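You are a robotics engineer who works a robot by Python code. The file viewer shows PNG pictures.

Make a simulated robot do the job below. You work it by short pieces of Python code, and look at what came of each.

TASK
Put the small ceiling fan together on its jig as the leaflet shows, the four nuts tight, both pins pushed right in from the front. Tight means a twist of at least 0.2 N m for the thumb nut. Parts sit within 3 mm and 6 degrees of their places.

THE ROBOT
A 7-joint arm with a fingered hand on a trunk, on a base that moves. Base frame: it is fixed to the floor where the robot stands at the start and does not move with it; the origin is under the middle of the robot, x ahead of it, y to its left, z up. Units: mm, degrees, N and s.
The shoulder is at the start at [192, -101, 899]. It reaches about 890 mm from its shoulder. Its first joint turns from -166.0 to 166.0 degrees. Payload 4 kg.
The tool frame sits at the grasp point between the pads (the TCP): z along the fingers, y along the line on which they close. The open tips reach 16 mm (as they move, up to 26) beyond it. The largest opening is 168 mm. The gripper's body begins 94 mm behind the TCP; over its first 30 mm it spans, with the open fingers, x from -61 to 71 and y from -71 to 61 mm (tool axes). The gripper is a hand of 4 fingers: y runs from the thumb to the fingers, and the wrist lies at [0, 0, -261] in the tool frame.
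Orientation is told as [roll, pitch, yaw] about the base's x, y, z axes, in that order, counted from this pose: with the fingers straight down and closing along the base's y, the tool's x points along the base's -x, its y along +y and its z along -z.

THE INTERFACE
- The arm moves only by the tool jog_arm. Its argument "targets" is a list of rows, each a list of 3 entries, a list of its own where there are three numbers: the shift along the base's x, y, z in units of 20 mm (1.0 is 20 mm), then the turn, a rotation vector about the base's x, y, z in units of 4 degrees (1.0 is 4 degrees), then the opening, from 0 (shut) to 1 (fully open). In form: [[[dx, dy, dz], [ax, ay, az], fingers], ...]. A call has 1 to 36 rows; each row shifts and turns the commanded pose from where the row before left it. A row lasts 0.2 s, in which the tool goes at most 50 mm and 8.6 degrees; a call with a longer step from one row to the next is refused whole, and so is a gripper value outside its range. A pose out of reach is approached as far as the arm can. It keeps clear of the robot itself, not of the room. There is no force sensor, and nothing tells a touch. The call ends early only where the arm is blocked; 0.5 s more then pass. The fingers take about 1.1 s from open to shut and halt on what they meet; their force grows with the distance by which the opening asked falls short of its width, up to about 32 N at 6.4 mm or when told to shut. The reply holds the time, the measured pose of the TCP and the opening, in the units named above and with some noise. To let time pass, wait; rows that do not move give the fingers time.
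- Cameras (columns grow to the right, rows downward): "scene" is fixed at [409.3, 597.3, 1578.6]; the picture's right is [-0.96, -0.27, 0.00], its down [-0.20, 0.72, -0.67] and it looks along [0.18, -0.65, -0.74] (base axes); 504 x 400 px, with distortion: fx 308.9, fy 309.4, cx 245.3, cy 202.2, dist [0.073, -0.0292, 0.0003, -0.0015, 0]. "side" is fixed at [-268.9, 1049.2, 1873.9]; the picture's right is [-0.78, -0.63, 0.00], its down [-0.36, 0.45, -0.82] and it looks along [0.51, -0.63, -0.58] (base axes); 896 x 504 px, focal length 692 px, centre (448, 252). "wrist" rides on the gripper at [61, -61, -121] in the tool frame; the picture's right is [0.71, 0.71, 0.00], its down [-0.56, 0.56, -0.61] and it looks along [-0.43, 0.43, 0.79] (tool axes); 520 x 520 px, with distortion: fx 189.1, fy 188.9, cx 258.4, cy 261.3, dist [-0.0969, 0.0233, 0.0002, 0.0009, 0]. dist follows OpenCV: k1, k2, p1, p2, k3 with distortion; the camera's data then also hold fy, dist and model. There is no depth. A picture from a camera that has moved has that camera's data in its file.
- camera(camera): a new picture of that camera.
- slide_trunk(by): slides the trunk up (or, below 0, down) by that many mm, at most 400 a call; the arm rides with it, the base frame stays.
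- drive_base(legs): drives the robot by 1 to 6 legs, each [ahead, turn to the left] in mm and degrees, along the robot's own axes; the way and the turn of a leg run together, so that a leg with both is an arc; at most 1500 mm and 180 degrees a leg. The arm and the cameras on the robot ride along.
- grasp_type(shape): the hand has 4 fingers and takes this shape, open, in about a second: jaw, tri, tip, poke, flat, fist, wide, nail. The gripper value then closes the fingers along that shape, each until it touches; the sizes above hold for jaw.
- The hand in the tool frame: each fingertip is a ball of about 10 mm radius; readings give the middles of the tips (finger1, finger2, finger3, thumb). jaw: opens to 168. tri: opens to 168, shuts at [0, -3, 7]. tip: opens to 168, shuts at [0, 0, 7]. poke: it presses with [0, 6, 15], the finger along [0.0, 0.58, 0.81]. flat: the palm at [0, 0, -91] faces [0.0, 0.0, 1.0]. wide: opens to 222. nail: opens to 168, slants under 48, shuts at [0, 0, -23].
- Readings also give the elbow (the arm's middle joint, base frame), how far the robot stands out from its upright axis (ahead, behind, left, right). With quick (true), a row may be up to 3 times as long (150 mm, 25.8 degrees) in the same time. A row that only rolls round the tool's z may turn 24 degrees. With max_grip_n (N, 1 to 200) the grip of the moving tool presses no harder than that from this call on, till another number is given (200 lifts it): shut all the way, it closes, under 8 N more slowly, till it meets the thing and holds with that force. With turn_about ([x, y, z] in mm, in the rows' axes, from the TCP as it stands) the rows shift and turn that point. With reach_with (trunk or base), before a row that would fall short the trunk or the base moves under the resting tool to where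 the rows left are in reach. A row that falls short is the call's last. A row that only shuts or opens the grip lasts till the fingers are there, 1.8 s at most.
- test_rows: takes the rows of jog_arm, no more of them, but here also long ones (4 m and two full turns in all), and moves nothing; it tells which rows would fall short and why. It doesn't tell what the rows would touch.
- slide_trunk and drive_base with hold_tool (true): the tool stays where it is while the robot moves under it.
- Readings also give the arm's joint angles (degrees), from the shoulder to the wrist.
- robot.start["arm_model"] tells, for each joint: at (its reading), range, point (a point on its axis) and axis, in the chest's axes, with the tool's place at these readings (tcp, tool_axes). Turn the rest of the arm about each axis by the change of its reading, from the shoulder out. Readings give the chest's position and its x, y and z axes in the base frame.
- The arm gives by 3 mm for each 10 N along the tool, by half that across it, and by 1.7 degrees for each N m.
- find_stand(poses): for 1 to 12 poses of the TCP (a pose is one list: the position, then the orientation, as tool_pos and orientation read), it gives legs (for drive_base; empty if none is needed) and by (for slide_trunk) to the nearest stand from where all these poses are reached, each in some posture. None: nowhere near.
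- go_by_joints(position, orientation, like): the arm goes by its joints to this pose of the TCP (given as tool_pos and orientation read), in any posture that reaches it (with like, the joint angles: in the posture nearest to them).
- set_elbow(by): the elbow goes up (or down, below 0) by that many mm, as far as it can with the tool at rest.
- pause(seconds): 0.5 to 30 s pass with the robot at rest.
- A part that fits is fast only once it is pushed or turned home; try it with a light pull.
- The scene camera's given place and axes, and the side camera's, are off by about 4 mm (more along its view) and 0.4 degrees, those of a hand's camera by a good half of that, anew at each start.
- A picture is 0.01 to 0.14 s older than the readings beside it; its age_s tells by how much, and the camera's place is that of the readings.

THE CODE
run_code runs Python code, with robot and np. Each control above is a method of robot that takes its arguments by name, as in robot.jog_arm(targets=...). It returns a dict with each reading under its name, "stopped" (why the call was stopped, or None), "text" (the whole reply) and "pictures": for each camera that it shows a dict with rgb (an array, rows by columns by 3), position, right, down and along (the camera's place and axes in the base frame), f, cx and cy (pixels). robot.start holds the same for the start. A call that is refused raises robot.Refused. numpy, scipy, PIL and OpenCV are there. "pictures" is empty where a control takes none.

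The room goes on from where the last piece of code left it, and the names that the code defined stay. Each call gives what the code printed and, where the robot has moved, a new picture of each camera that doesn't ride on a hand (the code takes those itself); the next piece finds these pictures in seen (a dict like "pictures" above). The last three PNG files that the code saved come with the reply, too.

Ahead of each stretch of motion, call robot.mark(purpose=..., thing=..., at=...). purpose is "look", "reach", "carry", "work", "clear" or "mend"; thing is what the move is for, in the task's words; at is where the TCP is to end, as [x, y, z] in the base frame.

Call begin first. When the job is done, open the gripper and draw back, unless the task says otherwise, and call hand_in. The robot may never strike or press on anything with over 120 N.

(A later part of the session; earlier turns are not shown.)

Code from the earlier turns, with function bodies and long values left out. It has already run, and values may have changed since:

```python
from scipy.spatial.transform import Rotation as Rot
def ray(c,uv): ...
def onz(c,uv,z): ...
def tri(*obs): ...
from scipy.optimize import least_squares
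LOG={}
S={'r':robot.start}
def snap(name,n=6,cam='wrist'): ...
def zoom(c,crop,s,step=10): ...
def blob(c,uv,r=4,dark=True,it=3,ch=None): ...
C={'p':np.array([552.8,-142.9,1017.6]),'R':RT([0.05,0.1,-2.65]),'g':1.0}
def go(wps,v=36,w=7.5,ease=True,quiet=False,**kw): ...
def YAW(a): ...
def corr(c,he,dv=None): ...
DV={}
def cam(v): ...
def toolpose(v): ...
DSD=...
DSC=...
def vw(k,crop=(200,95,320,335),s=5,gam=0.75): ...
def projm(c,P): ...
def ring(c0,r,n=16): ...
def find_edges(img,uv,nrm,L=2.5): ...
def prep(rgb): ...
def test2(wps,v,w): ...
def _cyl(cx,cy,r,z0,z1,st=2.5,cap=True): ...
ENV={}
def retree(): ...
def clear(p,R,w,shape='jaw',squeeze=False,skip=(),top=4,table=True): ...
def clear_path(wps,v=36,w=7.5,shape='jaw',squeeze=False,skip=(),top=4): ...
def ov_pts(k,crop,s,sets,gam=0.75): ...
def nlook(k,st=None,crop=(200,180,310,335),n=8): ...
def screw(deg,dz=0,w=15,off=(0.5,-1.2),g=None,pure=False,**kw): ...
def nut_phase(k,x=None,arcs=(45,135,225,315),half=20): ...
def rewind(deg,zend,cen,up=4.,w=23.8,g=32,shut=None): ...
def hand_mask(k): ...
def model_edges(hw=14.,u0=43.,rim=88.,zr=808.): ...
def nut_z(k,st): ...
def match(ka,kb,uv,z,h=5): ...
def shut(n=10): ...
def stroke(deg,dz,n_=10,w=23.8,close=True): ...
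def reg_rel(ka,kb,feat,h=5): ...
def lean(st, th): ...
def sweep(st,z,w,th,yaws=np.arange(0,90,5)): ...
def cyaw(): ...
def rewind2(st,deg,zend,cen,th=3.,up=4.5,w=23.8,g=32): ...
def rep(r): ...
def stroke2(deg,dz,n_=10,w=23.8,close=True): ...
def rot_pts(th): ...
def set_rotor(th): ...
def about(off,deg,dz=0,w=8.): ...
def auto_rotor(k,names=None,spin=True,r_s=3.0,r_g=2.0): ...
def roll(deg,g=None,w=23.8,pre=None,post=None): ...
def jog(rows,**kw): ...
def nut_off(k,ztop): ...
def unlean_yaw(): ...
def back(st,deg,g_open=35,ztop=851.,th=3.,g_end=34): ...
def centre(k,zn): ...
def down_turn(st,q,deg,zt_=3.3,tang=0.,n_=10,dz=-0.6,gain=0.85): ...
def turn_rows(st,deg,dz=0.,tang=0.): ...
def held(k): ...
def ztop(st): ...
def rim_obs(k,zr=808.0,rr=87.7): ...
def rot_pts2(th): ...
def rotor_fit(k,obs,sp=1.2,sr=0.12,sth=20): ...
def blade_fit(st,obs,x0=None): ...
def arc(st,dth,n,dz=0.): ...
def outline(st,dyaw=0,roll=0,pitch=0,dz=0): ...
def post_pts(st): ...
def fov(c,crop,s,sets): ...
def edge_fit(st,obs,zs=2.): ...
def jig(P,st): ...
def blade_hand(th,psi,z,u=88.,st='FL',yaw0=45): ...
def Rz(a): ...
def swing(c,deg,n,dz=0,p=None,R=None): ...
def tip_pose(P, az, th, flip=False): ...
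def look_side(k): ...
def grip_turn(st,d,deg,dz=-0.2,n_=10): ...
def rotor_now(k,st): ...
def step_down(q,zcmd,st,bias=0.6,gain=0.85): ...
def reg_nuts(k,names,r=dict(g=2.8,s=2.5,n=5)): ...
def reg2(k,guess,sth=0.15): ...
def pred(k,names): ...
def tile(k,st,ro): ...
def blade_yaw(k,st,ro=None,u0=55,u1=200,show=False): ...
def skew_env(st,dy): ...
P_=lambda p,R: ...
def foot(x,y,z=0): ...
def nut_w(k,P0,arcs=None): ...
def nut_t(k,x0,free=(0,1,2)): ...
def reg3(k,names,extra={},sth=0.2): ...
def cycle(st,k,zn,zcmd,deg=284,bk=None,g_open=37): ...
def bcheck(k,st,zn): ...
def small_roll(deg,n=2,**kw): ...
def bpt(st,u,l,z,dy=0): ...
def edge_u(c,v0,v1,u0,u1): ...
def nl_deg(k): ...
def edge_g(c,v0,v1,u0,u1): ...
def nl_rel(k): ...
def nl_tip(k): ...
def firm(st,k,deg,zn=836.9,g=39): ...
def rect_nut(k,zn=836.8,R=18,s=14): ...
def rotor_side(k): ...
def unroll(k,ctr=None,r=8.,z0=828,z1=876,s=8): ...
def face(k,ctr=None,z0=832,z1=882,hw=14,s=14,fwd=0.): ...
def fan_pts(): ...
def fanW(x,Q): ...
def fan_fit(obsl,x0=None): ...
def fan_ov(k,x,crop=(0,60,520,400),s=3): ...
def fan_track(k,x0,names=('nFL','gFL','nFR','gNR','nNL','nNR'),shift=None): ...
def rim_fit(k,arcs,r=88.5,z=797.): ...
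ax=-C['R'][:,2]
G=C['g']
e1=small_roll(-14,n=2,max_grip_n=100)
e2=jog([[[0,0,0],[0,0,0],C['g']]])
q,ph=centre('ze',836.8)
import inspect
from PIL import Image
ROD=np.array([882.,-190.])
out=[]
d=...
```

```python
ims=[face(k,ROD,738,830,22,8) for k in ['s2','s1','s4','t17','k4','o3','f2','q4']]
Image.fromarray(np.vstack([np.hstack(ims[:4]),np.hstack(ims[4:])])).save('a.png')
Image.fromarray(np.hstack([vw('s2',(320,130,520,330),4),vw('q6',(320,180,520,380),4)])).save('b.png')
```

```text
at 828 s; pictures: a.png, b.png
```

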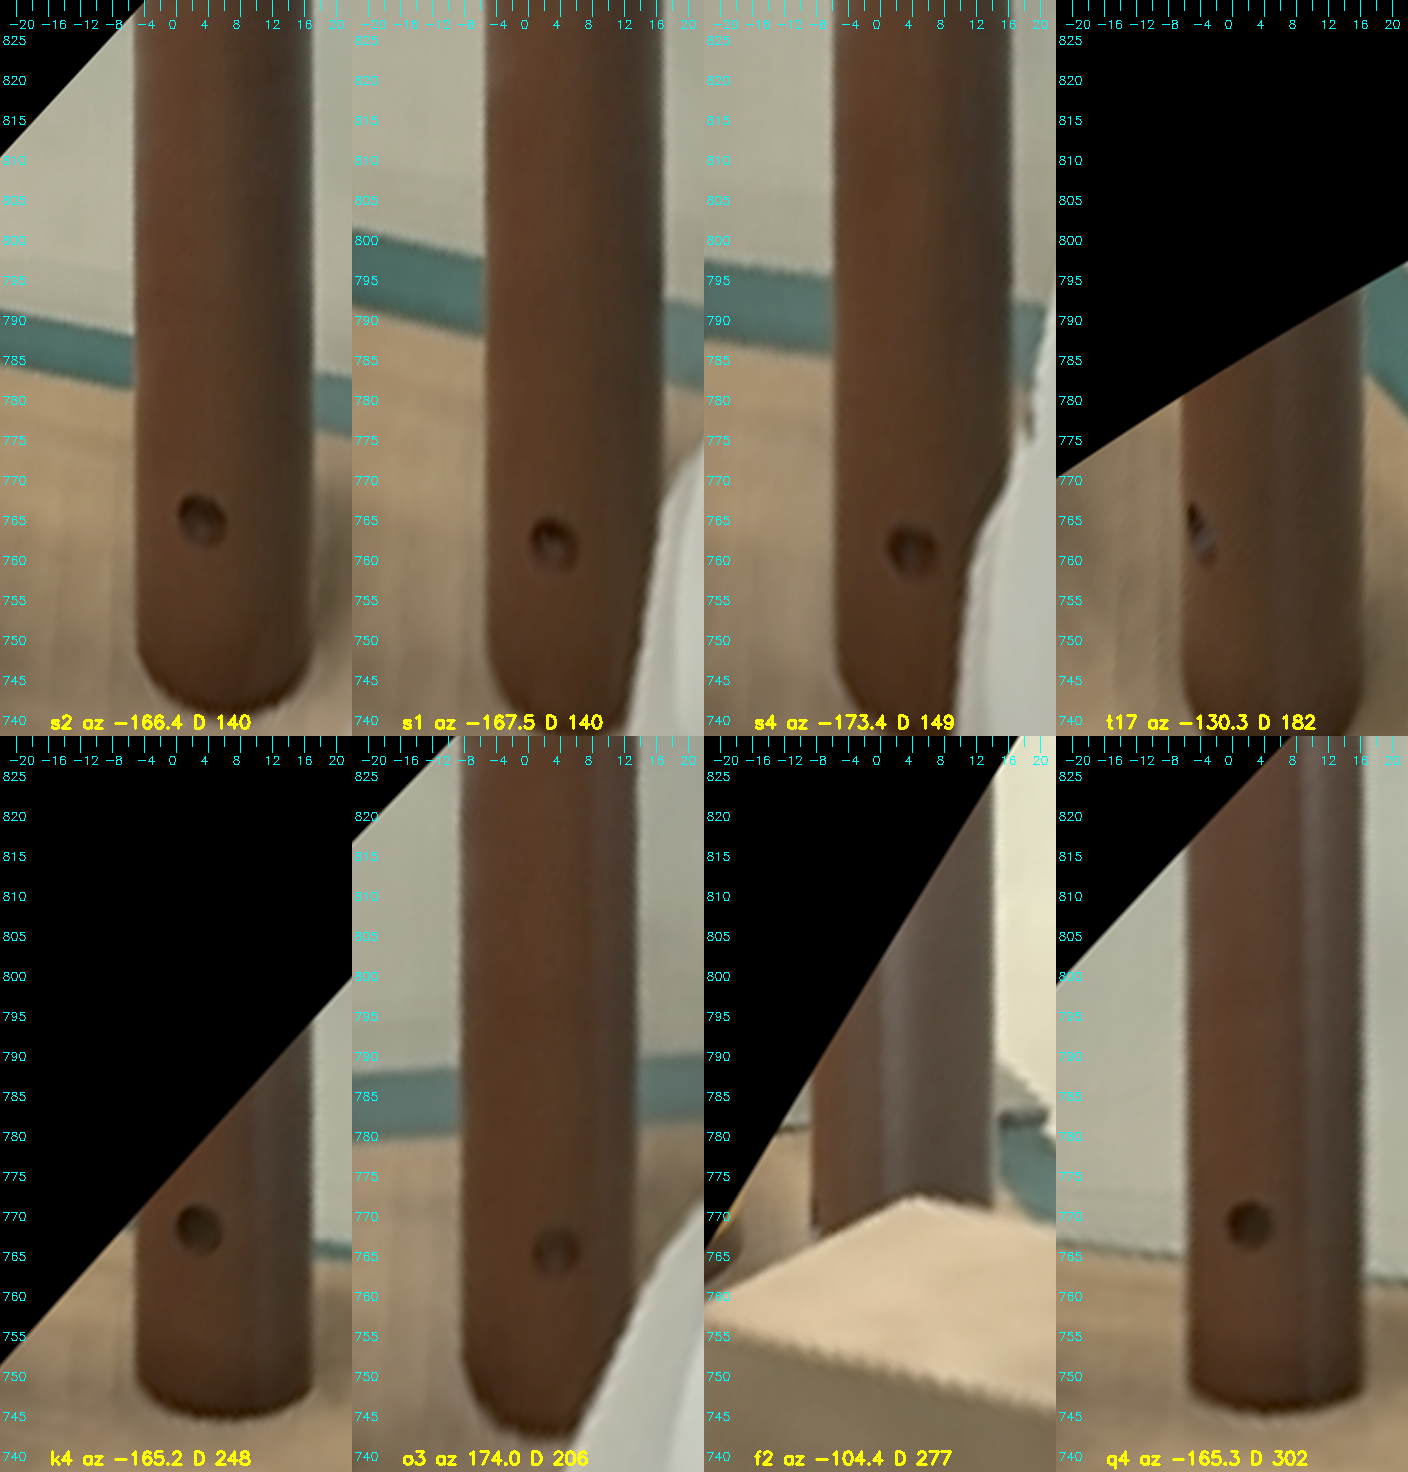

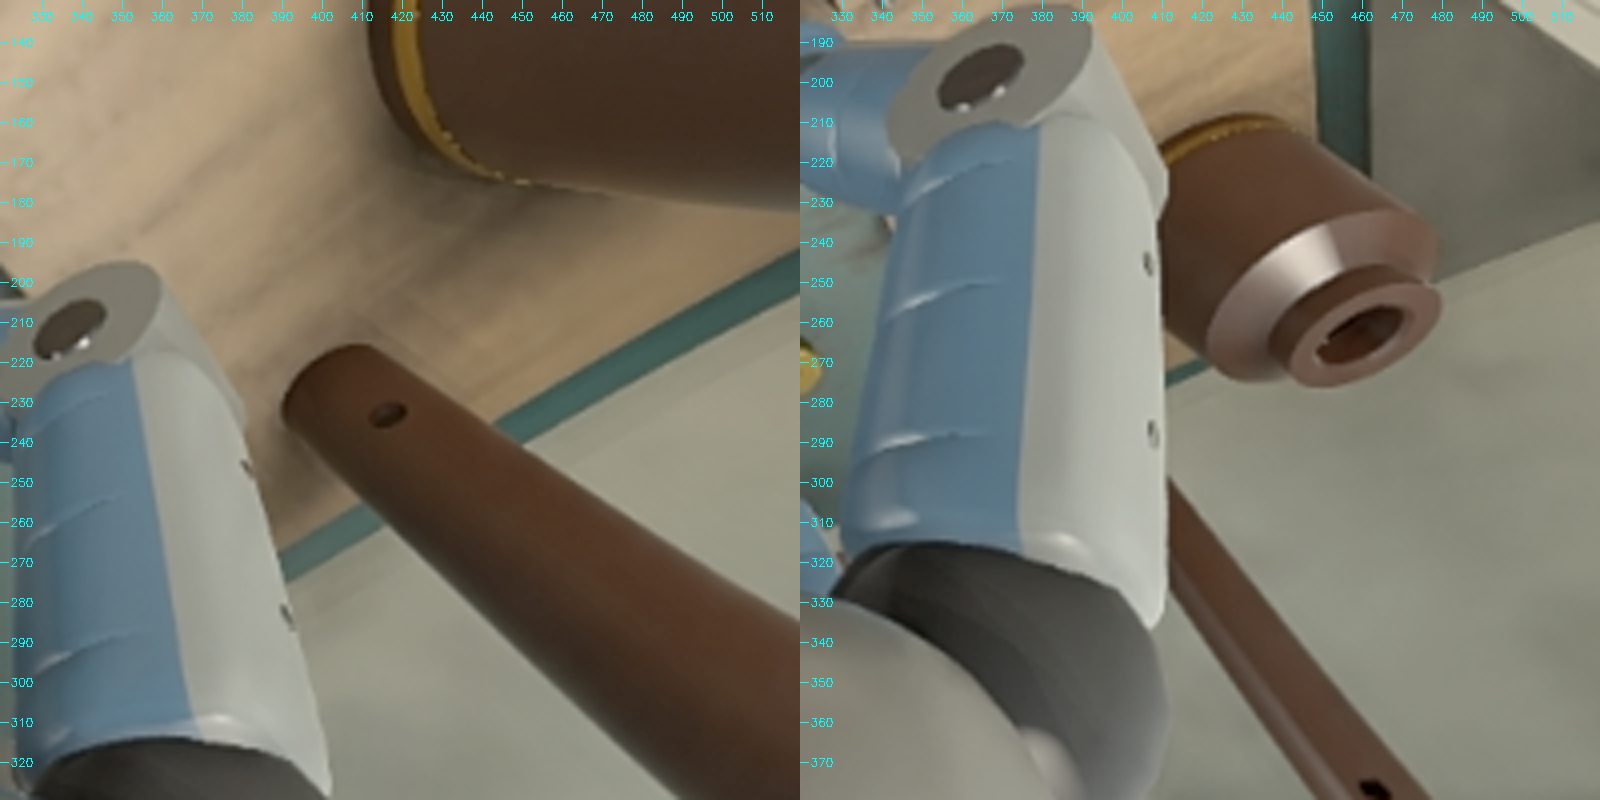

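```python
for k in ['sd32','sc32','A0']: DV[k]=np.zeros(6)
sd=LOG['sd32']; sc=LOG['sc32']
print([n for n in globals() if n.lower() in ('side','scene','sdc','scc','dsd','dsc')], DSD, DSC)
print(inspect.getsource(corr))
Image.fromarray(np.hstack([zoom(sd,(370,100,470,260),6),zoom(sc,(130,70,230,230),6)])).save('a.png')
```

```text
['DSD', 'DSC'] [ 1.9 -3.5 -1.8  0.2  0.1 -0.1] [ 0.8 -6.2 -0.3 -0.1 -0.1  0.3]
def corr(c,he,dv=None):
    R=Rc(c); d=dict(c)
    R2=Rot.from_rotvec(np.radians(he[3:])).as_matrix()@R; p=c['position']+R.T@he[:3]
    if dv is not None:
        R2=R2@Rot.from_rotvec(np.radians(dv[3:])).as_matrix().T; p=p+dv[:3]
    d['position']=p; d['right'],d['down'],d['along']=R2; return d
at 828 s; pictures: a.png
```

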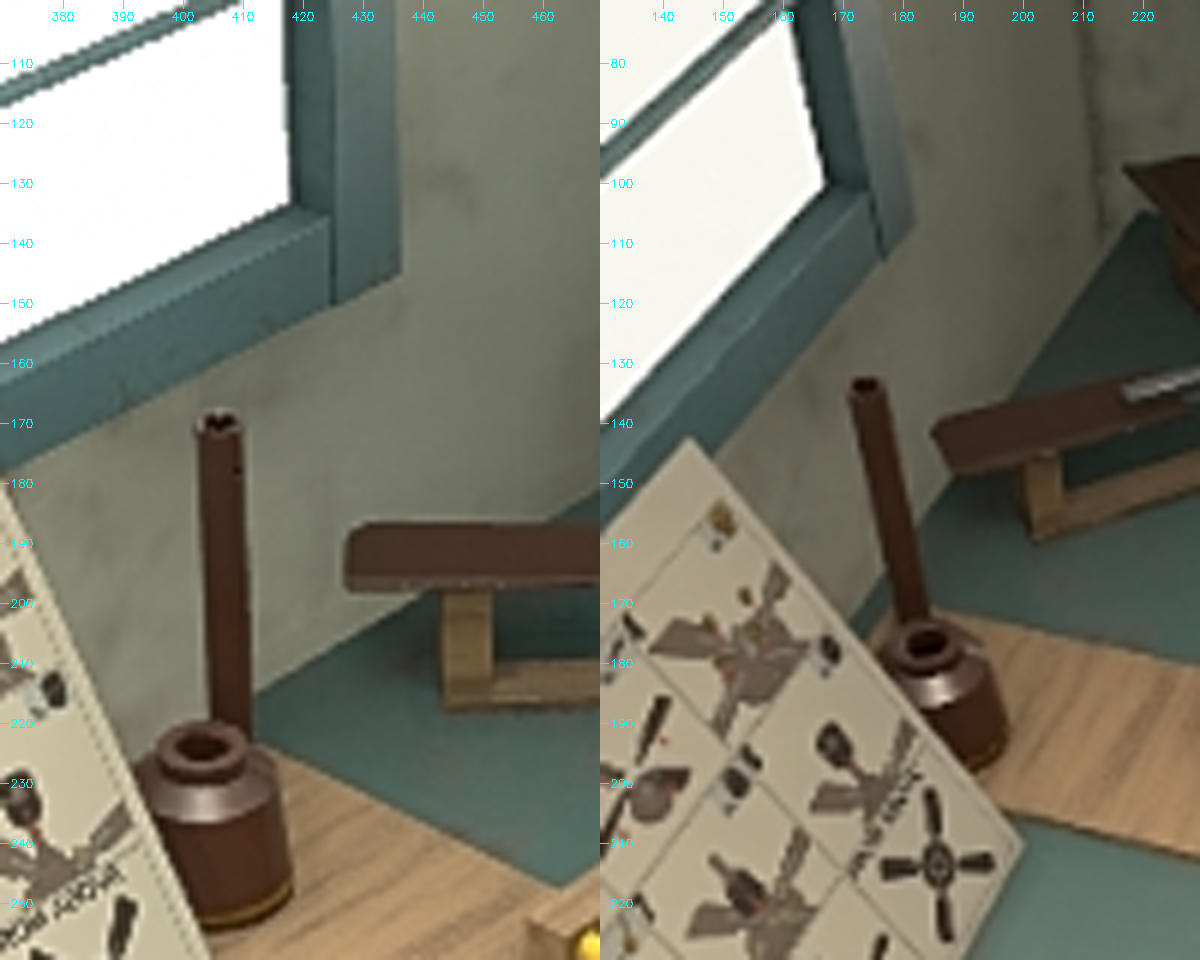

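```python
cs=corr(sd,np.zeros(6),DSD); cc=corr(sc,np.zeros(6),DSC)
np.set_printoptions(precision=1,suppress=True)
print('rod top',tri((cs,(405.7,170)),(cc,(173.8,133.7))))
print('frame outer low',tri((cs,(436.5,144.7)),(cc,(182.3,107.3))))
print('frame joint low',tri((cs,(425.3,150.3)),(cc,(177,113))))
print('frame joint top',tri((cs,(424.7,135.5)),(cc,(174.5,102))))
print('inner',tri((cs,(417.7,133.5)),(cc,(167,100.5))))
print('leaflet top corner',tri((cs,(364,168.5)),(cc,(144.5,142.5))),'bottom',tri((cs,(409.5,269.5)),(cc,(200.5,210.3))))
print('canL neck',tri((cs,(403,224)),(cc,(184,176.6))))
ims=[face(k,(884.5,-195),900,970,22,8) for k in ['q6']]
Image.fromarray(np.hstack(ims)).save('a.png')
```

```text
rod top (array([ 882.4, -189.4,  952. ]), [0.4, 0.4])
frame outer low (array([ 941.7, -391.1,  928.4]), [2.7, 2.7])
frame joint low (array([ 939.9, -338.4,  933.2]), [0.9, 0.9])
frame joint top (array([ 940.6, -337.4,  979.9]), [2.1, 2.1])
inner (array([ 977.4, -349.1,  972. ]), [0.9, 0.9])
leaflet top corner (array([ 908.3,  -58.8, 1003.7]), [0.9, 0.9]) bottom (array([756.4, -51.9, 749. ]), [0.3, 0.3])
canL neck (array([ 835.1, -118.6,  830.1]), [0.4, 0.4])
at 828 s; pictures: a.png
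```

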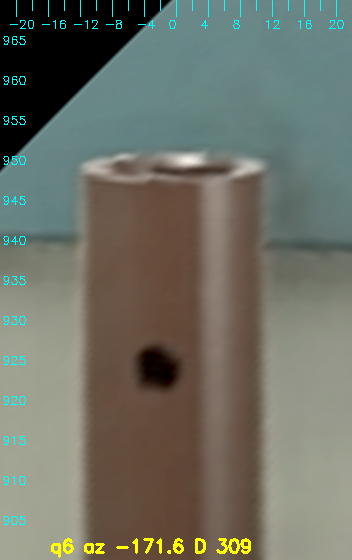

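```python
def boxpts(x0,x1,y0,y1,z0,z1,st=4):
    xs=np.linspace(x0,x1,max(2,int((x1-x0)/st)+1)); ys=np.linspace(y0,y1,max(2,int((y1-y0)/st)+1)); zs=np.linspace(z0,z1,max(2,int((z1-z0)/st)+1))
    G=np.array(np.meshgrid(xs,ys,zs,indexing='ij')).reshape(3,-1).T
    m=(G[:,0]==x0)|(G[:,0]==x1)|(G[:,1]==y0)|(G[:,1]==y1)|(G[:,2]==z0)|(G[:,2]==z1); return G[m]
ENV['frame']=np.vstack([boxpts(940,982,-391,100,930,980),boxpts(940,982,-391,-338,980,1400)])
tt=np.linspace(0,1,80)[:,None]; ENV['leaf']=np.vstack([np.array([756,y,746])*(1-tt)+np.array([908,y-6,1004])*tt for y in np.arange(-52,200,4)])
ENV['rod']=_cyl(884,-193,11,748,950); retree()
print(list(ENV.keys()))
RY=YAW(-45)
wps=[dict(d=[0,0,55],v=30),dict(p=[700,-380,960],R=Rz(50)@YAW(162.8) if False else YAW(-150),g=40,w=8.4),dict(p=[830,-225,995],R=YAW(-60),w=8.4),dict(p=[884,-193,985],R=RY,g=38,w=8.4)]
print(clear_path(wps,36,8.4,top=6)); test2(wps,36,8.4)
for z in (985,960,940): print(z,clear([884,-193,z],RY,38),clear([884,-193,z],RY,22,skip=('rod',)))
```

```text
['bladeFL', 'ribFL', 'postFL', 'bladeNL', 'ribNL', 'postNL', 'bladeNR', 'ribNR', 'postNR', 'bladeFR', 'ribFR', 'postFR', 'motor', 'spindle', 'rod', 'canL', 'canU', 'shackle', 'block', 'nutNR', 'nutFL', 'nutFR', 'nutNL', 'frame', 'leaf']
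(21, [(4.3, 'nutNL', 'f1', 0), (5.9, 'ribNL', 'f3', 0), (10.7, 'bladeNL', 'f3', 0), (18.2, 'motor', 'th', 0), (18.3, 'rod', 'f2', 19), (21.6, 'frame', 'f2', 20)])
21 rows
every row is in reach
fingertips at the last pose, as now bent (base frame): [[864.0, -172.0, 980.0], [907.0, -172.0, 980.0], [907.0, -216.0, 981.0], [864.0, -215.0, 981.0]]
985 [(21.6, 'frame', 'f2'), (22.3, 'rod', 'f1'), (83.9, 'leaf', 'f2'), (143.1, 'canL', 'f1')] [(25.5, 'frame', 'f3'), (85.7, 'leaf', 'f2'), (145.2, 'canL', 'f1'), (163.2, 'bladeFL', 'f3')]
960 [(8.1, 'rod', 'f1'), (10.7, 'frame', 'f3'), (81.2, 'leaf', 'f2'), (119.0, 'canL', 'f1')] [(13.2, 'frame', 'f2'), (83.3, 'leaf', 'f2'), (121.5, 'canL', 'f1'), (141.2, 'bladeFL', 'f3')]
940 [(0.1, 'frame', 'f2'), (7.8, 'rod', 'f1'), (83.5, 'leaf', 'f2'), (100.1, 'canL', 'f1')] [(2.7, 'frame', 'f3'), (85.7, 'leaf', 'f2'), (103.0, 'canL', 'f1'), (124.4, 'bladeFL', 'f3')]
at 828 s; pictures: scene, side
```

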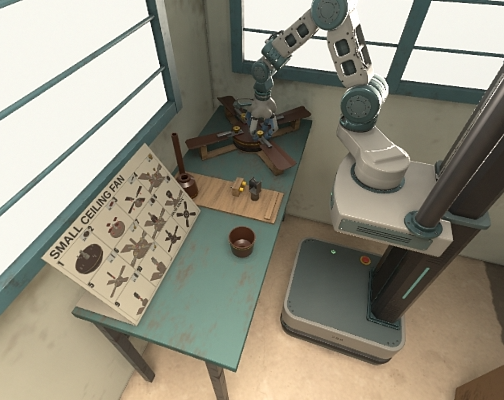

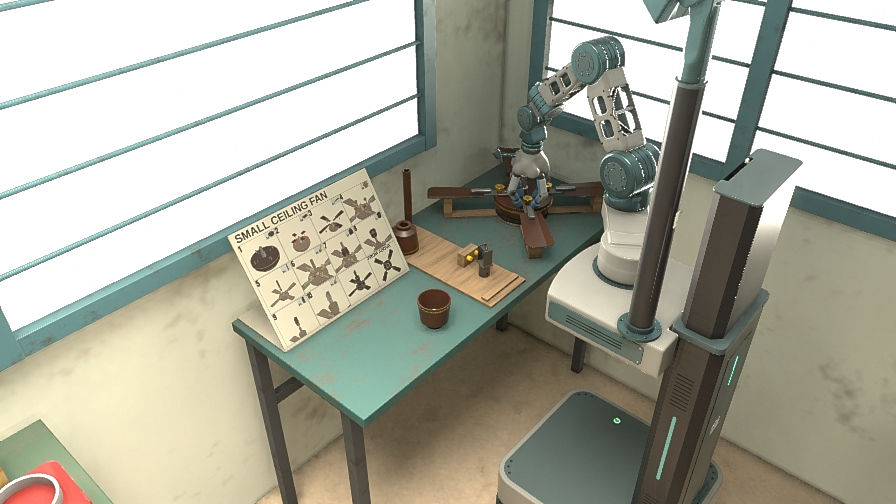

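```python
robot.mark(purpose='reach',thing='downrod',at=[883,-193,938])
wps=[dict(d=[0,0,55],v=30),dict(p=[700,-380,960],R=YAW(-150),g=40,w=8.4),dict(p=[825,-228,995],R=YAW(-60),w=8.4),dict(p=[880,-193,985],R=RY,g=38,w=8.4)]
r=go(wps,36,8.4)
snap('A1',5); DV['A1']=np.zeros(6)
Image.fromarray(np.hstack([vw('A1',(0,0,520,400),2),ov_pts('A1',(200,150,320,350),4,[(ring((884,-193,950),11,40)[0],(0,255,0))])])).save('a.png')
```

```text
t 832.8 pos [880.7, -193.1, 984.8] ori [-0.1, 0.1, -45.6] err [ 0.7 -0.1 -0.2] [ 0.   0.1 -0.6] w 39.3 q [18.2, -27.6, 51.5, 41.6, -0.2, 87.0, -37.5] cz 1090.2
at 833 s; pictures: scene, side, a.png
```

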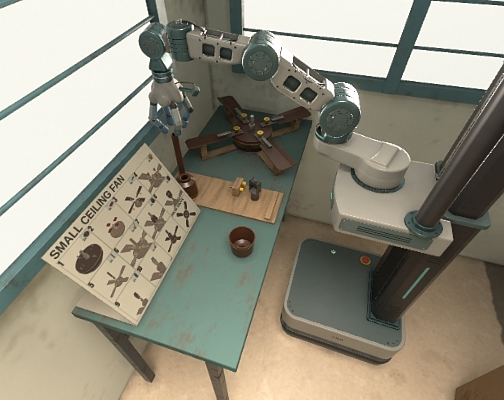

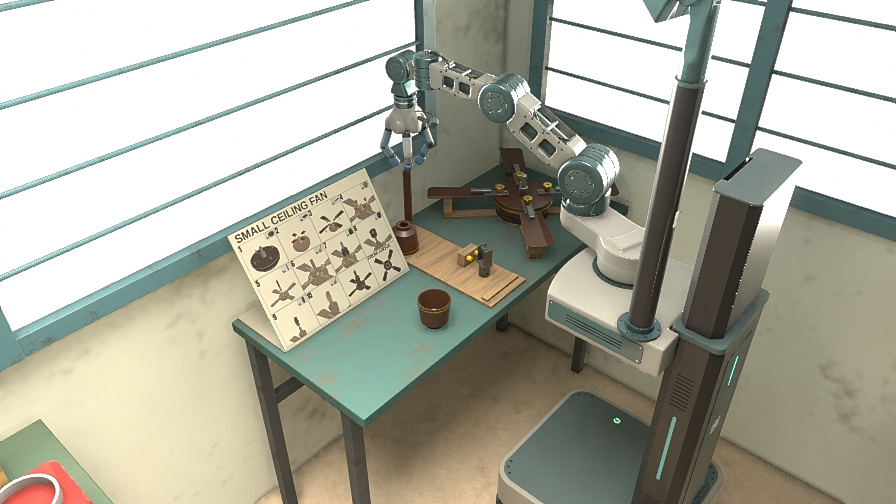

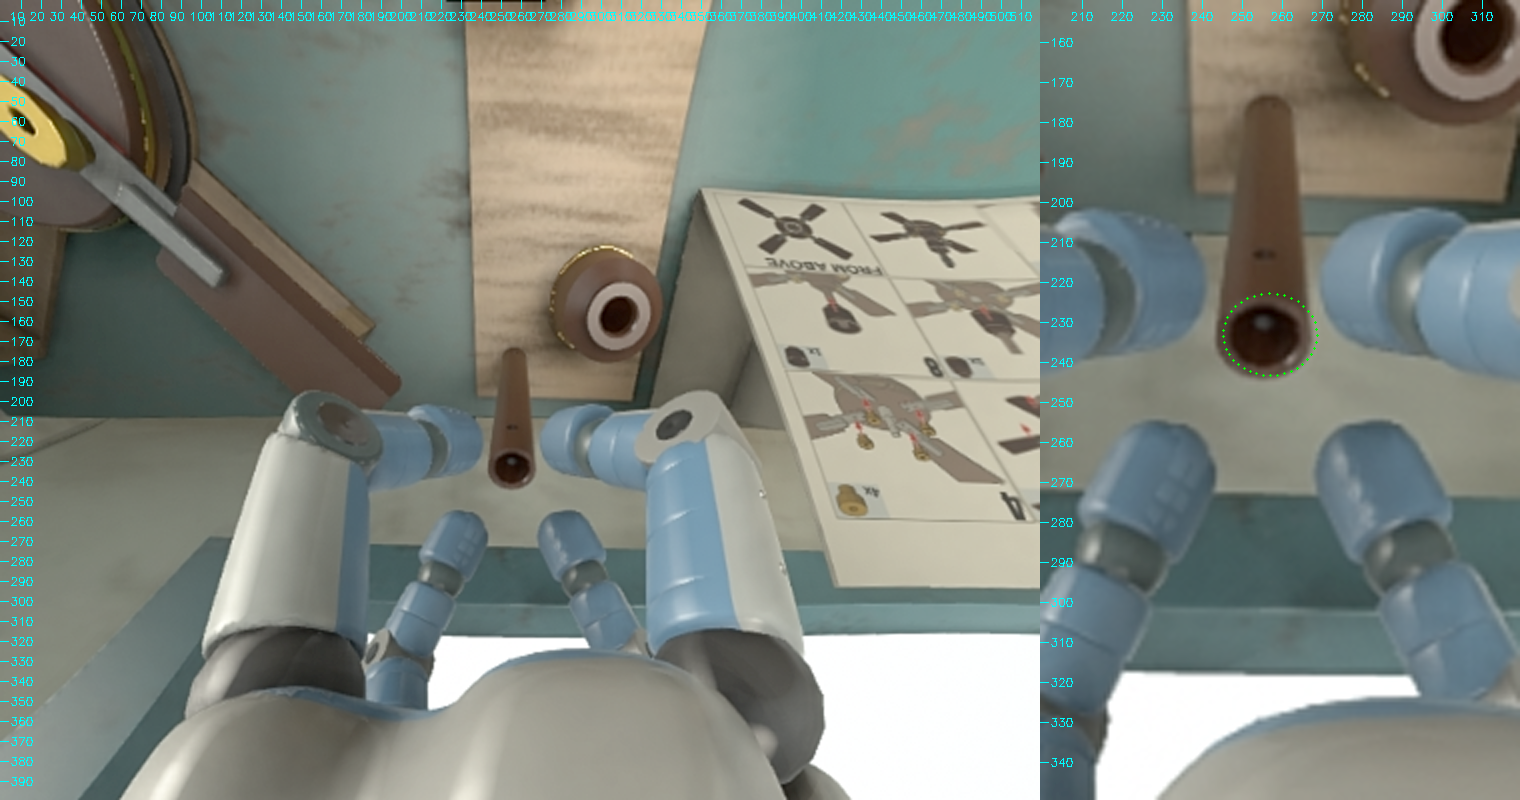

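```python
c=cam('A1')
def line_x(c1,uv1,c2,uv2):
    # line along y: intersect in xz
    a=ray(c1,uv1)[0][[0,2]]; b=ray(c2,uv2)[0][[0,2]]; t=np.linalg.solve(np.c_[a,-b],c2['position'][[0,2]]-c1['position'][[0,2]]); return c1['position'][[0,2]]+a*t[0]
print('low',line_x(c,(256,272.7),cs,(400,163)),line_x(c,(256,272.7),cc,(160,131)))
print('top',line_x(c,(256,301.8),cs,(400,148.3)),line_x(c,(256,301.8),cc,(160,117)))
print('back',line_x(c,(256,317.3),cs,(400,142.3)),line_x(c,(256,317.3),cc,(160,107.5)))
print(tri((c,(105,268.5)),(cs,(436.5,144.7)),(cc,(182.3,107.3))))
Image.fromarray(vw('A1',(225,160,285,260),11)).save('a.png')
print(c['position'],toolpose('A1'))
```

```text
low [952.8 927.9] [972.9 905.2]
top [963.9 965.4] [945.7 980.6]
back [ 771.8 1122.5] [972.  980.7]
(array([ 944. , -393.9,  926.8]), [0.9, 2.4, 3.0])
[ 795.4 -191.1 1105.8] (array([ 879.1, -193.9,  985.3]), array([[-0.7,  0.7, -0. ],
       [ 0.7,  0.7,  0. ],
       [ 0. ,  0. , -1. ]]))
at 833 s; pictures: a.png
```

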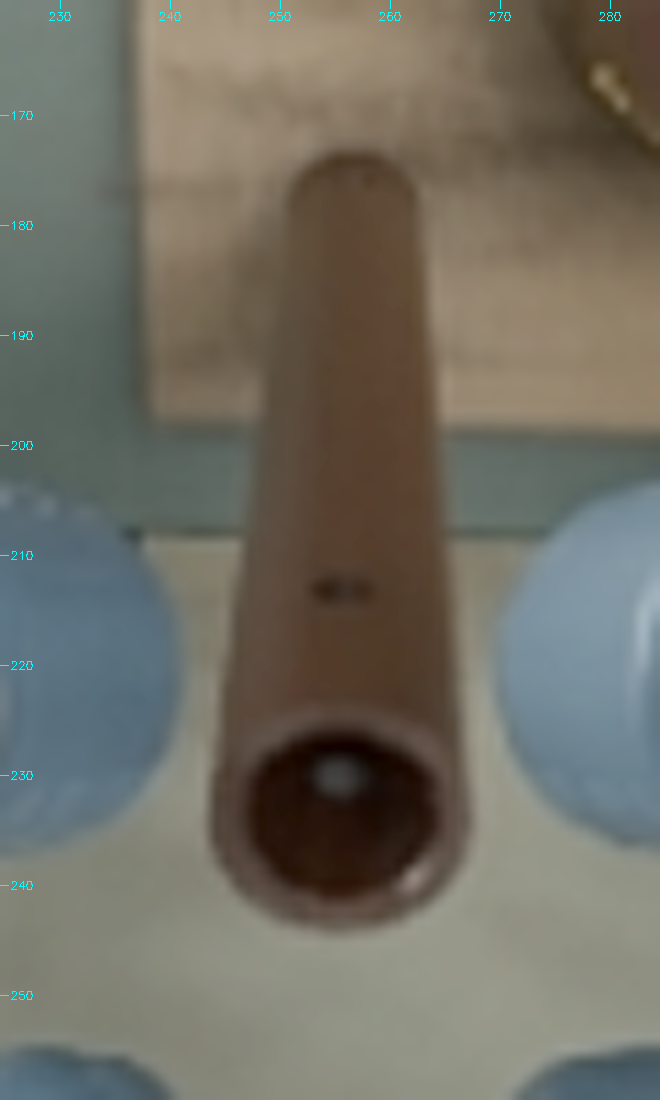

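```python
RL=202.; RRO=11.15
def rod_pts(c,top,bot,parts=('sil','top','in','bot'),sil=(0.03,0.97),ri=8.6):
    top=np.array(top,float); bot=np.array(bot,float); a=(top-bot)/np.linalg.norm(top-bot)
    d=c['position']-top; d-=a*(d@a); D=np.linalg.norm(d); f_=d/D; e=np.cross(a,f_)
    P=[];T=[];N=[]
    ph=np.arccos(RRO/D)
    if 'sil' in parts:
        for sg in (1,-1):
            for t in np.linspace(sil[0],sil[1],24):
                P.append(top+(bot-top)*t+RRO*(np.cos(ph)*f_+sg*np.sin(ph)*e)); T.append(a); N.append('sil')
    def arc(c0,r,a0,a1,n,nm):
        for t in np.radians(np.linspace(a0,a1,n)):
            P.append(c0+r*(np.cos(t)*f_+np.sin(t)*e)); T.append(-np.sin(t)*f_+np.cos(t)*e); N.append(nm)
    if 'top' in parts: arc(top,RRO,100,260,14,'top')
    if 'in' in parts: arc(top,ri,0,340,18,'in')
    if 'bot' in parts: arc(bot,RRO,-65,65,12,'bot')
    return np.array(P),np.array(T),np.array(N)
def rod_fit(c,mk,x0,parts=('sil','top','bot'),sil=(0.03,0.97),Ls=(3,2,1.3,1.1),prior=None,keep=None):
    img=prep(c['rgb']); x=np.array(x0,float)
    for L in Ls:
        P,T,N=rod_pts(c,*mk(x),parts,sil); uv=projm(c,P); t=projm(c,P+.5*T)-uv; t/=np.linalg.norm(t,axis=1)[:,None]; nr=np.c_[-t[:,1],t[:,0]]
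        d,sg=find_edges(img,uv,nr,L); tg=uv+d[:,None]*nr; ww=np.clip(sg/12,0,1)
        if keep is not None: ww=ww*keep(uv,N)
        def res(y):
            r=((projm(c,rod_pts(c,*mk(y),parts,sil)[0])-tg)*nr).sum(1)*ww
            return r if prior is None else np.r_[r,(y-prior[0])/prior[1]*0.15]
        x=least_squares(res,x,loss='soft_l1',f_scale=0.2).x
    r=((projm(c,rod_pts(c,*mk(x),parts,sil)[0])-tg)*nr).sum(1)
    return x,{n:(round(float(np.mean(r[(N==n)&(ww>.3)])),2),round(float(np.std(r[(N==n)&(ww>.3)])),2)) for n in set(N)}
np.set_printoptions(precision=2,suppress=True)
mk=lambda x:((x[0],x[1],x[2]),(x[0],x[1],x[3]))
x,st=rod_fit(c,mk,[884,-194,950,748]); print(x,st)
mk2=lambda x:((x[0],x[1],x[2]),(x[0],x[1],x[2]-RL))
x2,st=rod_fit(c,mk2,[884,-194,950]); print(x2,st)
h=blob(c,(255.6,213.1),4); print(h); 
v=ray(c,h)[0]; o=c['position']; 
def cyl_hit(c,uv,ctr,r):
    v=ray(c,uv)[0]; o=c['position']; d=o[:2]-np.array(ctr[:2]); A=v[:2]@v[:2]; B=d@v[:2]; t=(-B-np.sqrt(B*B-A*(d@d-r*r)))/A; p=o+t*v
    return np.degrees(np.arctan2(p[1]-ctr[1],p[0]-ctr[0])),p[2]
print(cyl_hit(c,h,x2,11))
Image.fromarray(ov_pts('A1',(225,160,285,260),11,[(rod_pts(c,*mk2(x2))[0],(0,255,0))])).save('a.png')
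print(S['r']['text'])
```

```text
[ 885.05 -194.48  950.03  753.07] {np.str_('top'): (-0.02, 0.09), np.str_('bot'): (-0.02, 0.09), np.str_('sil'): (0.05, 0.2)}
[ 886.19 -194.5   948.47] {np.str_('top'): (-0.01, 0.15), np.str_('bot'): (0.1, 0.15), np.str_('sil'): (0.04, 0.2)}
[255.67 213.27]
(np.float64(178.8530292880561), np.float64(923.9114331209979))
time_s: 832.8
tool_pos: [880.7, -193.1, 984.8]
orientation: [-0.1, 0.1, -45.6]
grip_width: 39.3
shape: jaw
fingertips: [[29.7, -0.2, 6.8], [-0.2, 29.4, 7.9], [-29.2, 0.0, 6.5], [0.6, -29.8, 6.6]]
joint angles: [18.2, -27.6, 51.5, 41.6, -0.2, 87.0, -37.5]
elbow: [593.3, -226.3, 1226.2]
joints allow a turn about the tool's z of: [250.0, -170.0]
trunk travel left (down, up): [-574.0, 16.0]
robot x, y, heading: [150.6, -192.0, -2.5]
stands out: [790.0, 255.0, 267.0, 267.0]
chest position: [151.9, -192.9, 1090.2]
chest axes: [[0.999, -0.0456, 0.0001], [0.0456, 0.999, 0.0001], [-0.0001, -0.0001, 1.0]]
at 833 s; pictures: a.png
```

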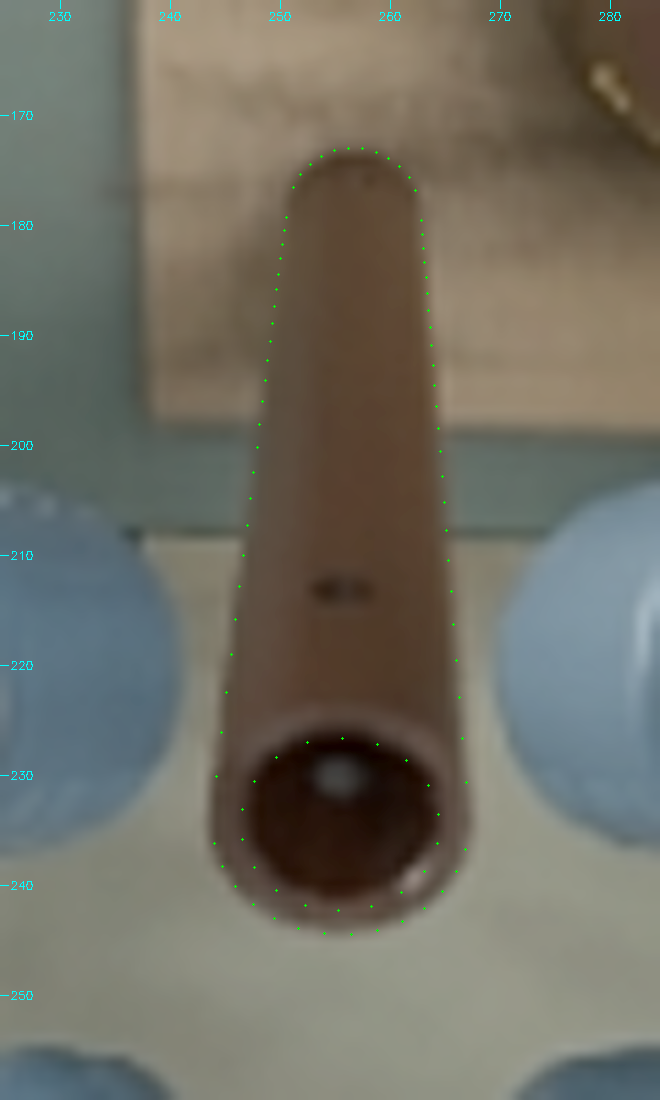

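```python
ENV['rod']=_cyl(885.5,-194.5,11.1,748,949.5); ENV['frame']=np.vstack([boxpts(943,982,-391,100,928,978),boxpts(943,982,-391,-338,978,1400)]); retree()
wps=[dict(p=[885,-194.2,966],g=35,v=16),dict(p=[885,-194.2,939],v=16)]
print(clear_path(wps,16,6))
r=go(wps,16,6)
r=jog([[[0,0,0],[0,0,0],0.0]],max_grip_n=20); C['g']=0.0
print(r['fingertips'] if isinstance(r,dict) else S['r']['fingertips'])
snap('A2',4); DV['A2']=np.zeros(6)
Image.fromarray(vw('A2',(180,150,340,370),5)).save('a.png')
```

```text
(4, [(2.8, 'frame', 'f3', 3), (5.7, 'rod', 'f3', 2), (82.5, 'leaf', 'f2', 1), (100.2, 'canL', 'f1', 3)])
t 834.1 pos [886.6, -193.6, 940.4] ori [-0.1, 0.0, -45.2] err [1.6 0.6 1.4] [-0.07  0.07 -0.2 ] w 36.1 q [20.1, -29.9, 55.2, 43.5, 0.1, 81.4, -37.7] cz 1086.4
t 835.5 pos [886.6, -193.3, 938.6] ori [-0.1, 0.1, -45.2] err [ 1.6  0.9 -0.4] [0.0, 0.14, -0.2] w 19.3 q [20.1, -29.9, 55.2, 43.6, 0.0, 81.3, -37.6]
[[16.3, 0.3, 5.9], [0.1, 16.7, 5.6], [-18.6, 0.5, 6.1], [0.5, -16.9, 4.7]]
at 835 s; pictures: scene, side, a.png
```

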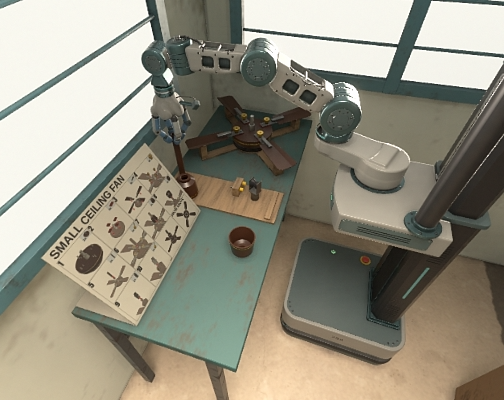

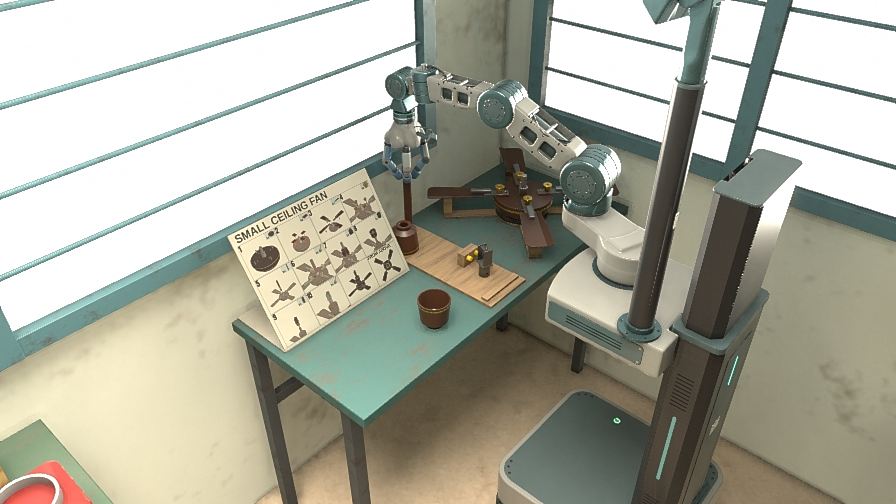

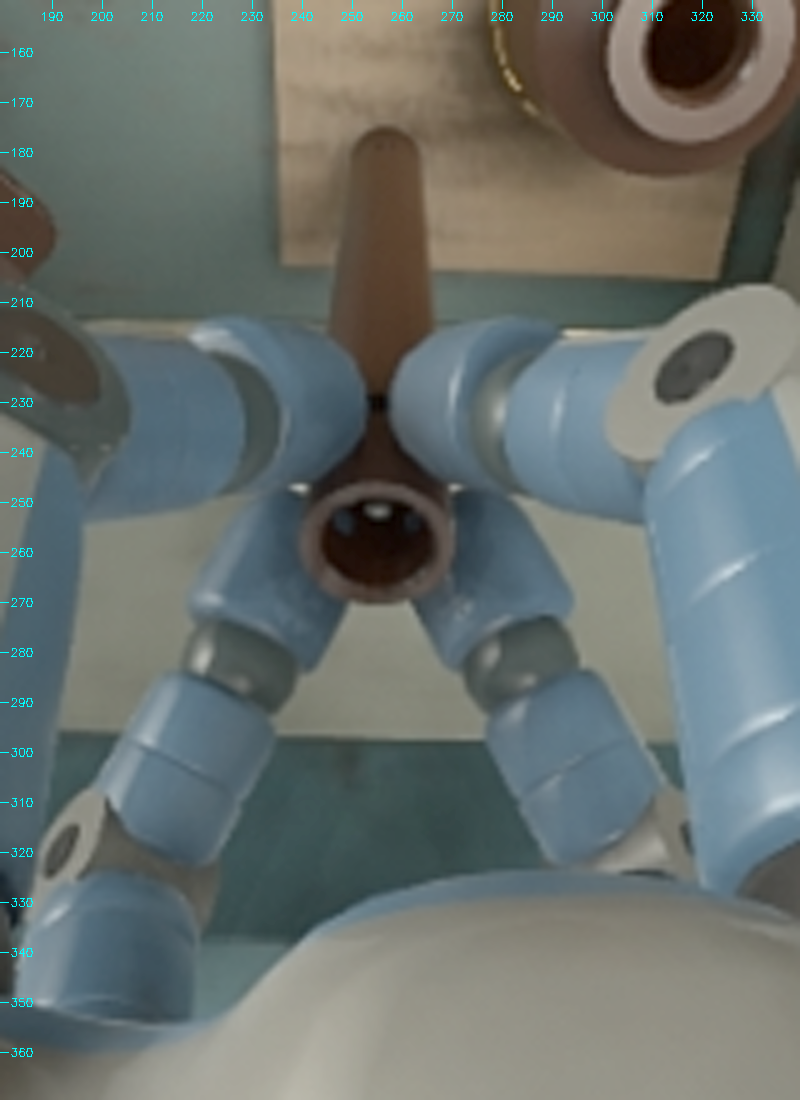

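```python
robot.mark(purpose='carry',thing='downrod',at=[691,-493.5,1024])
wps=[dict(d=[0,0,20],v=14),dict(d=[-2,0,35],v=22),dict(p=[845,-250,1060],v=28),dict(p=[735,-445,1082],v=28),dict(p=[708,-480,1078],v=18)]
test2(wps,28,6)
r=go(wps,28,6)
snap('A3',6); DV['A3']=np.zeros(6)
print(r['fingertips'])
Image.fromarray(vw('A3',(180,90,340,290),6)).save('a.png')
```

```text
18 rows
every row is in reach
fingertips at the last pose, as now bent (base frame): [[699.0, -468.0, 1073.0], [722.0, -468.0, 1073.0], [723.0, -492.0, 1073.0], [698.0, -492.0, 1074.0]]
t 839.6 pos [709.3, -479.8, 1080.9] ori [0.0, 0.0, -45.2] err [1.3 0.2 2.9] [-0.   0.  -0.2] w 18.8 q [10.0, 31.9, 27.4, 62.6, -50.1, 90.0, -39.2] cz 1089.0
[[16.3, 0.3, 5.9], [0.1, 16.7, 5.6], [-18.6, 0.5, 6.1], [0.5, -16.9, 4.7]]
at 840 s; pictures: scene, side, a.png
```

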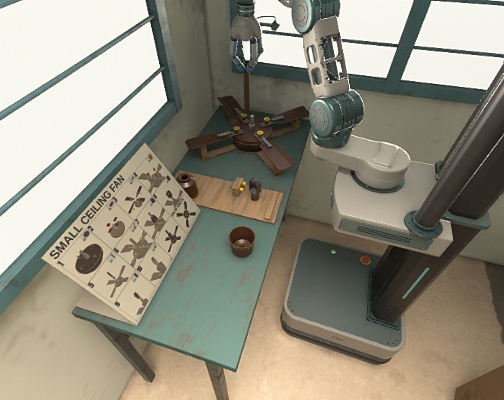

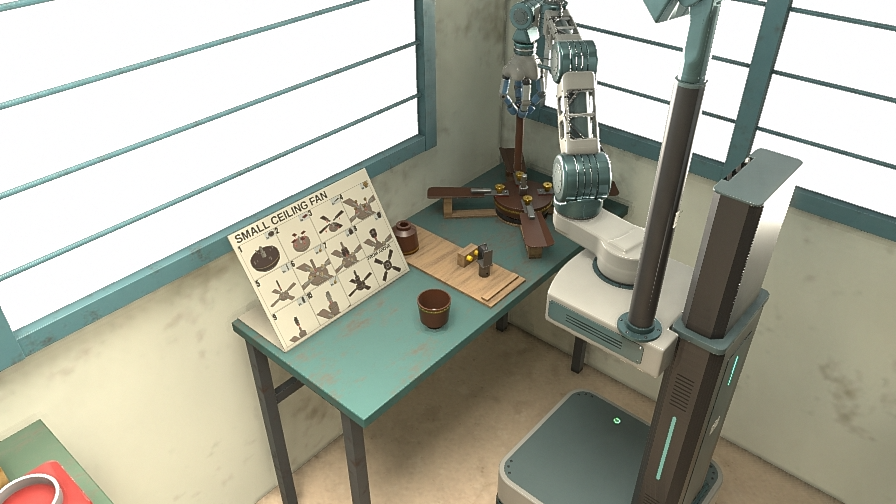

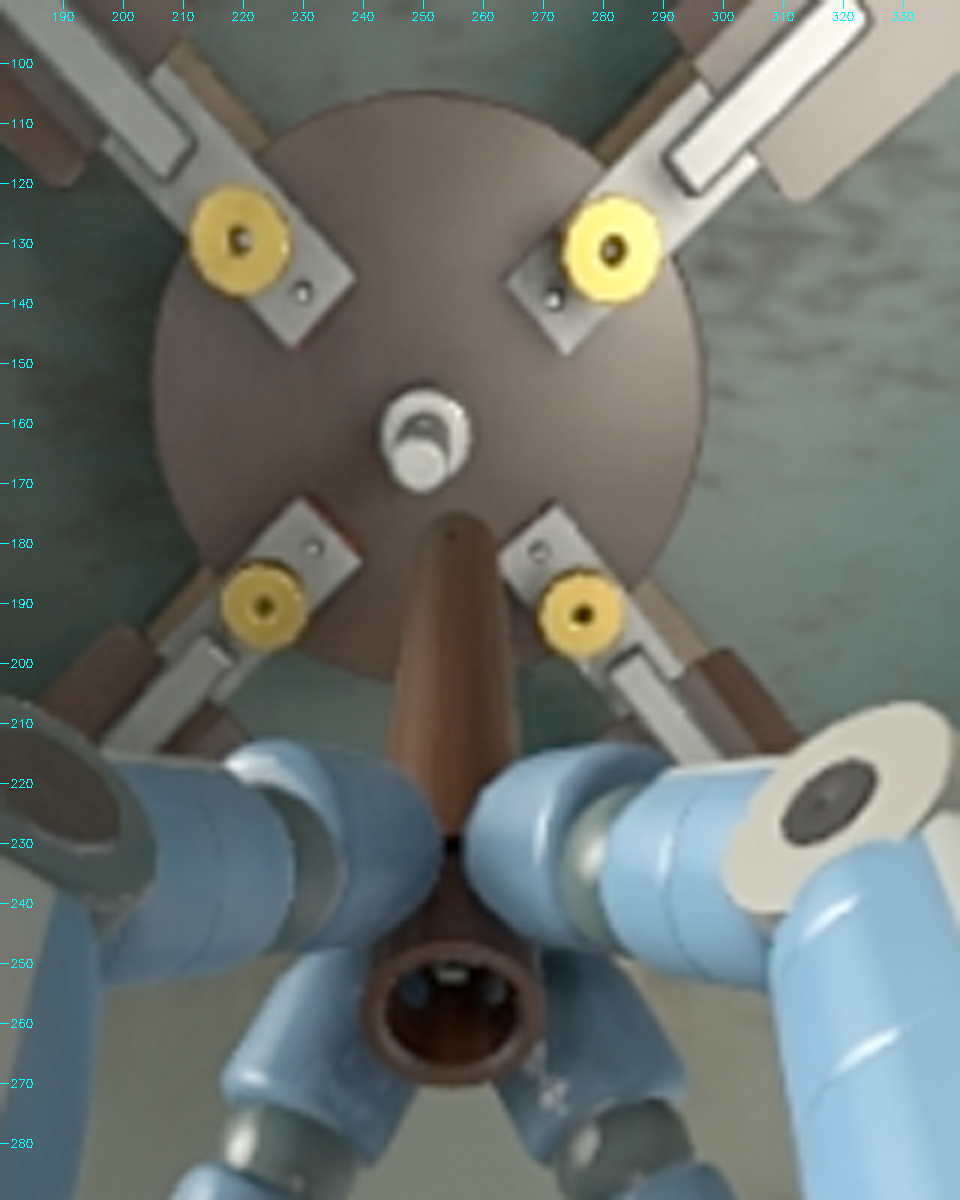

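```python
c=cam('A3'); tp,tR=toolpose('A3'); print(tp)
def circ_fit(c,ctr,z,r,free_z=False,a=None,Ls=(2.5,1.5,1.1),n=24,free_r=True):
    img=prep(c['rgb']); x=np.array([ctr[0],ctr[1],r],float)
    t=np.linspace(0,2*np.pi,n,endpoint=False) if a is None else np.radians(np.linspace(a[0],a[1],n))
    def W(x): return np.c_[x[0]+x[2]*np.cos(t),x[1]+x[2]*np.sin(t),np.full(len(t),z)]
    T=np.c_[-np.sin(t),np.cos(t),0*t]
    for L in Ls:
        uv=projm(c,W(x)); tt=projm(c,W(x)+.5*T)-uv; tt/=np.linalg.norm(tt,axis=1)[:,None]; nr=np.c_[-tt[:,1],tt[:,0]]
        d,sg=find_edges(img,uv,nr,L); tg=uv+d[:,None]*nr; ww=np.clip(sg/15,0,1)
        f=lambda y:np.r_[((projm(c,W(y))-tg)*nr).sum(1)*ww,(y[2]-r)*(0.001 if free_r else 10)]
        o=least_squares(f,x,loss='soft_l1',f_scale=.2); x=o.x
    return x,float(np.std(o.fun))
NW={}
for nm,uv in dict(NR=(219.4,129.5),NL=(281.5,131),FR=(223.5,190.4),FL=(276.3,191.5)).items():
    p=onz(c,uv,836.8); x,e=circ_fit(c,p,836.8,13); NW[nm]=x[:2]; print(nm,x,e)
ctr=np.mean(list(NW.values()),0); print('ctr',ctr,[ (k,round(np.linalg.norm(v-ctr),2),round(np.degrees(np.arctan2(*(v-ctr)[::-1]))%90-45,2)) for k,v in NW.items()])
print('collar',circ_fit(c,onz(c,(250.5,161.7),834),834,13,a=(80,280)))
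print('top',circ_fit(c,onz(c,(249.6,166.3),870.5),870.5,8,a=(-70,70)))
top0=tp+np.array([0,0,10.5])
def mk3(x):
    top=np.array([x[0],x[1],x[2]]); a=np.array([x[3],x[4],-1]); return top,top+RL*a/np.linalg.norm(a)
keep=lambda uv,N:((uv[:,1]<212)|(N=='top')).astype(float)
x,st=rod_fit(c,mk3,[top0[0],top0[1],top0[2],0,0],keep=keep); print(x,st,mk3(x))
Image.fromarray(ov_pts('A3',(225,145,285,275),9,[(rod_pts(c,*mk3(x))[0],(0,255,0))])).save('a.png')
```

```text
[ 709.29 -481.14 1081.16]
NR [ 637.21 -542.25   12.83] 0.15975795252715333
NL [ 640.52 -439.9    12.65] 0.17009954642339667
FR [ 739.12 -545.52   13.3 ] 0.13543458917512807
FL [ 742.5  -443.69   12.91] 0.313824104540952
ctr [ 689.84 -492.84] [('NR', np.float64(72.18), np.float64(-1.81)), ('NL', np.float64(72.36), np.float64(-2.03)), ('FR', np.float64(72.14), np.float64(-1.91)), ('FL', np.float64(72.03), np.float64(-1.98))]
collar (array([ 689.27, -492.51,   12.88]), 0.0877690383650077)
top (array([ 688.98, -492.63,    7.33]), 0.10588212552985382)
[ 700.99 -481.02 1097.02    0.03   -0.01] {np.str_('top'): (0.06, 0.88), np.str_('bot'): (0.02, 0.12), np.str_('sil'): (0.18, 0.47)} (array([ 700.99, -481.02, 1097.02]), array([ 707.76, -482.67,  895.14]))
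at 840 s; pictures: a.png
```

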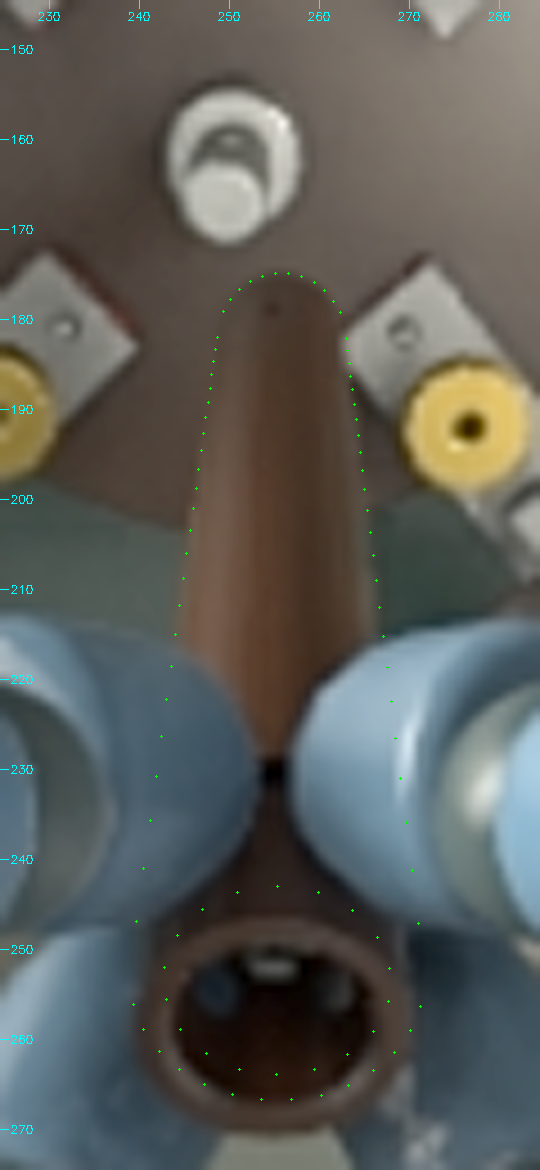

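```python
def rod_in(k,x0=None,parts=('sil','top','in','bot')):
    c=cam(k); tp,tR=toolpose(k)
    top0=c['position']+ray(c,(255.1,258.3))[0]*140.5
    x,st=rod_fit(c,mk3,[top0[0],top0[1],top0[2],0,0],parts=parts,keep=lambda uv,N:((uv[:,1]<212)|(N=='top')|(N=='in')).astype(float),Ls=(1.6,1.3,1.1,1.1))
    T,B=mk3(x); print(k,'top',T,'bot',B,'tilt deg',np.degrees(x[3:]),'rel tcp',T-tp,B-tp,st); return x
xa=rod_in('A2'); xb=rod_in('A3')
Image.fromarray(np.hstack([ov_pts(k,(225,145,285,275),9,[(rod_pts(cam(k),*mk3(x))[0],(0,255,0))]) for k,x in (('A2',xa),('A3',xb))])).save('a.png')
print('rod hole',cyl_hit(c,blob(c,(254.7,178.8),2.5),mk3(xb)[1],11.1))
print('spindle hole',[cyl_hit(c,uv,(689.3,-492.6),8) for uv in [(250.4,160.0)]])
```

```text
A2 top [ 885.89 -195.31  950.43] bot [ 885.92 -195.38  748.43] tilt deg [ 0.01 -0.02] rel tcp [-0.79 -0.23 11.54] [  -0.76   -0.29 -190.46] {np.str_('top'): (-0.19, 0.15), np.str_('in'): (0.33, 0.43), np.str_('bot'): (-0.02, 0.09), np.str_('sil'): (-0.0, 0.15)}
A3 top [ 710.08 -481.25 1090.56] bot [ 709.08 -482.74  888.57] tilt deg [-0.28 -0.42] rel tcp [ 0.79 -0.11  9.4 ] [  -0.21   -1.6  -192.59] {np.str_('top'): (0.01, 0.84), np.str_('in'): (0.29, 0.24), np.str_('bot'): (0.05, 0.08), np.str_('sil'): (0.07, 0.64)}
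rod hole (np.float64(-174.6938925280588), np.float64(913.0641076384036))
spindle hole [(np.float64(173.05592013041067), np.float64(856.8642539614445))]
at 840 s; pictures: a.png
```

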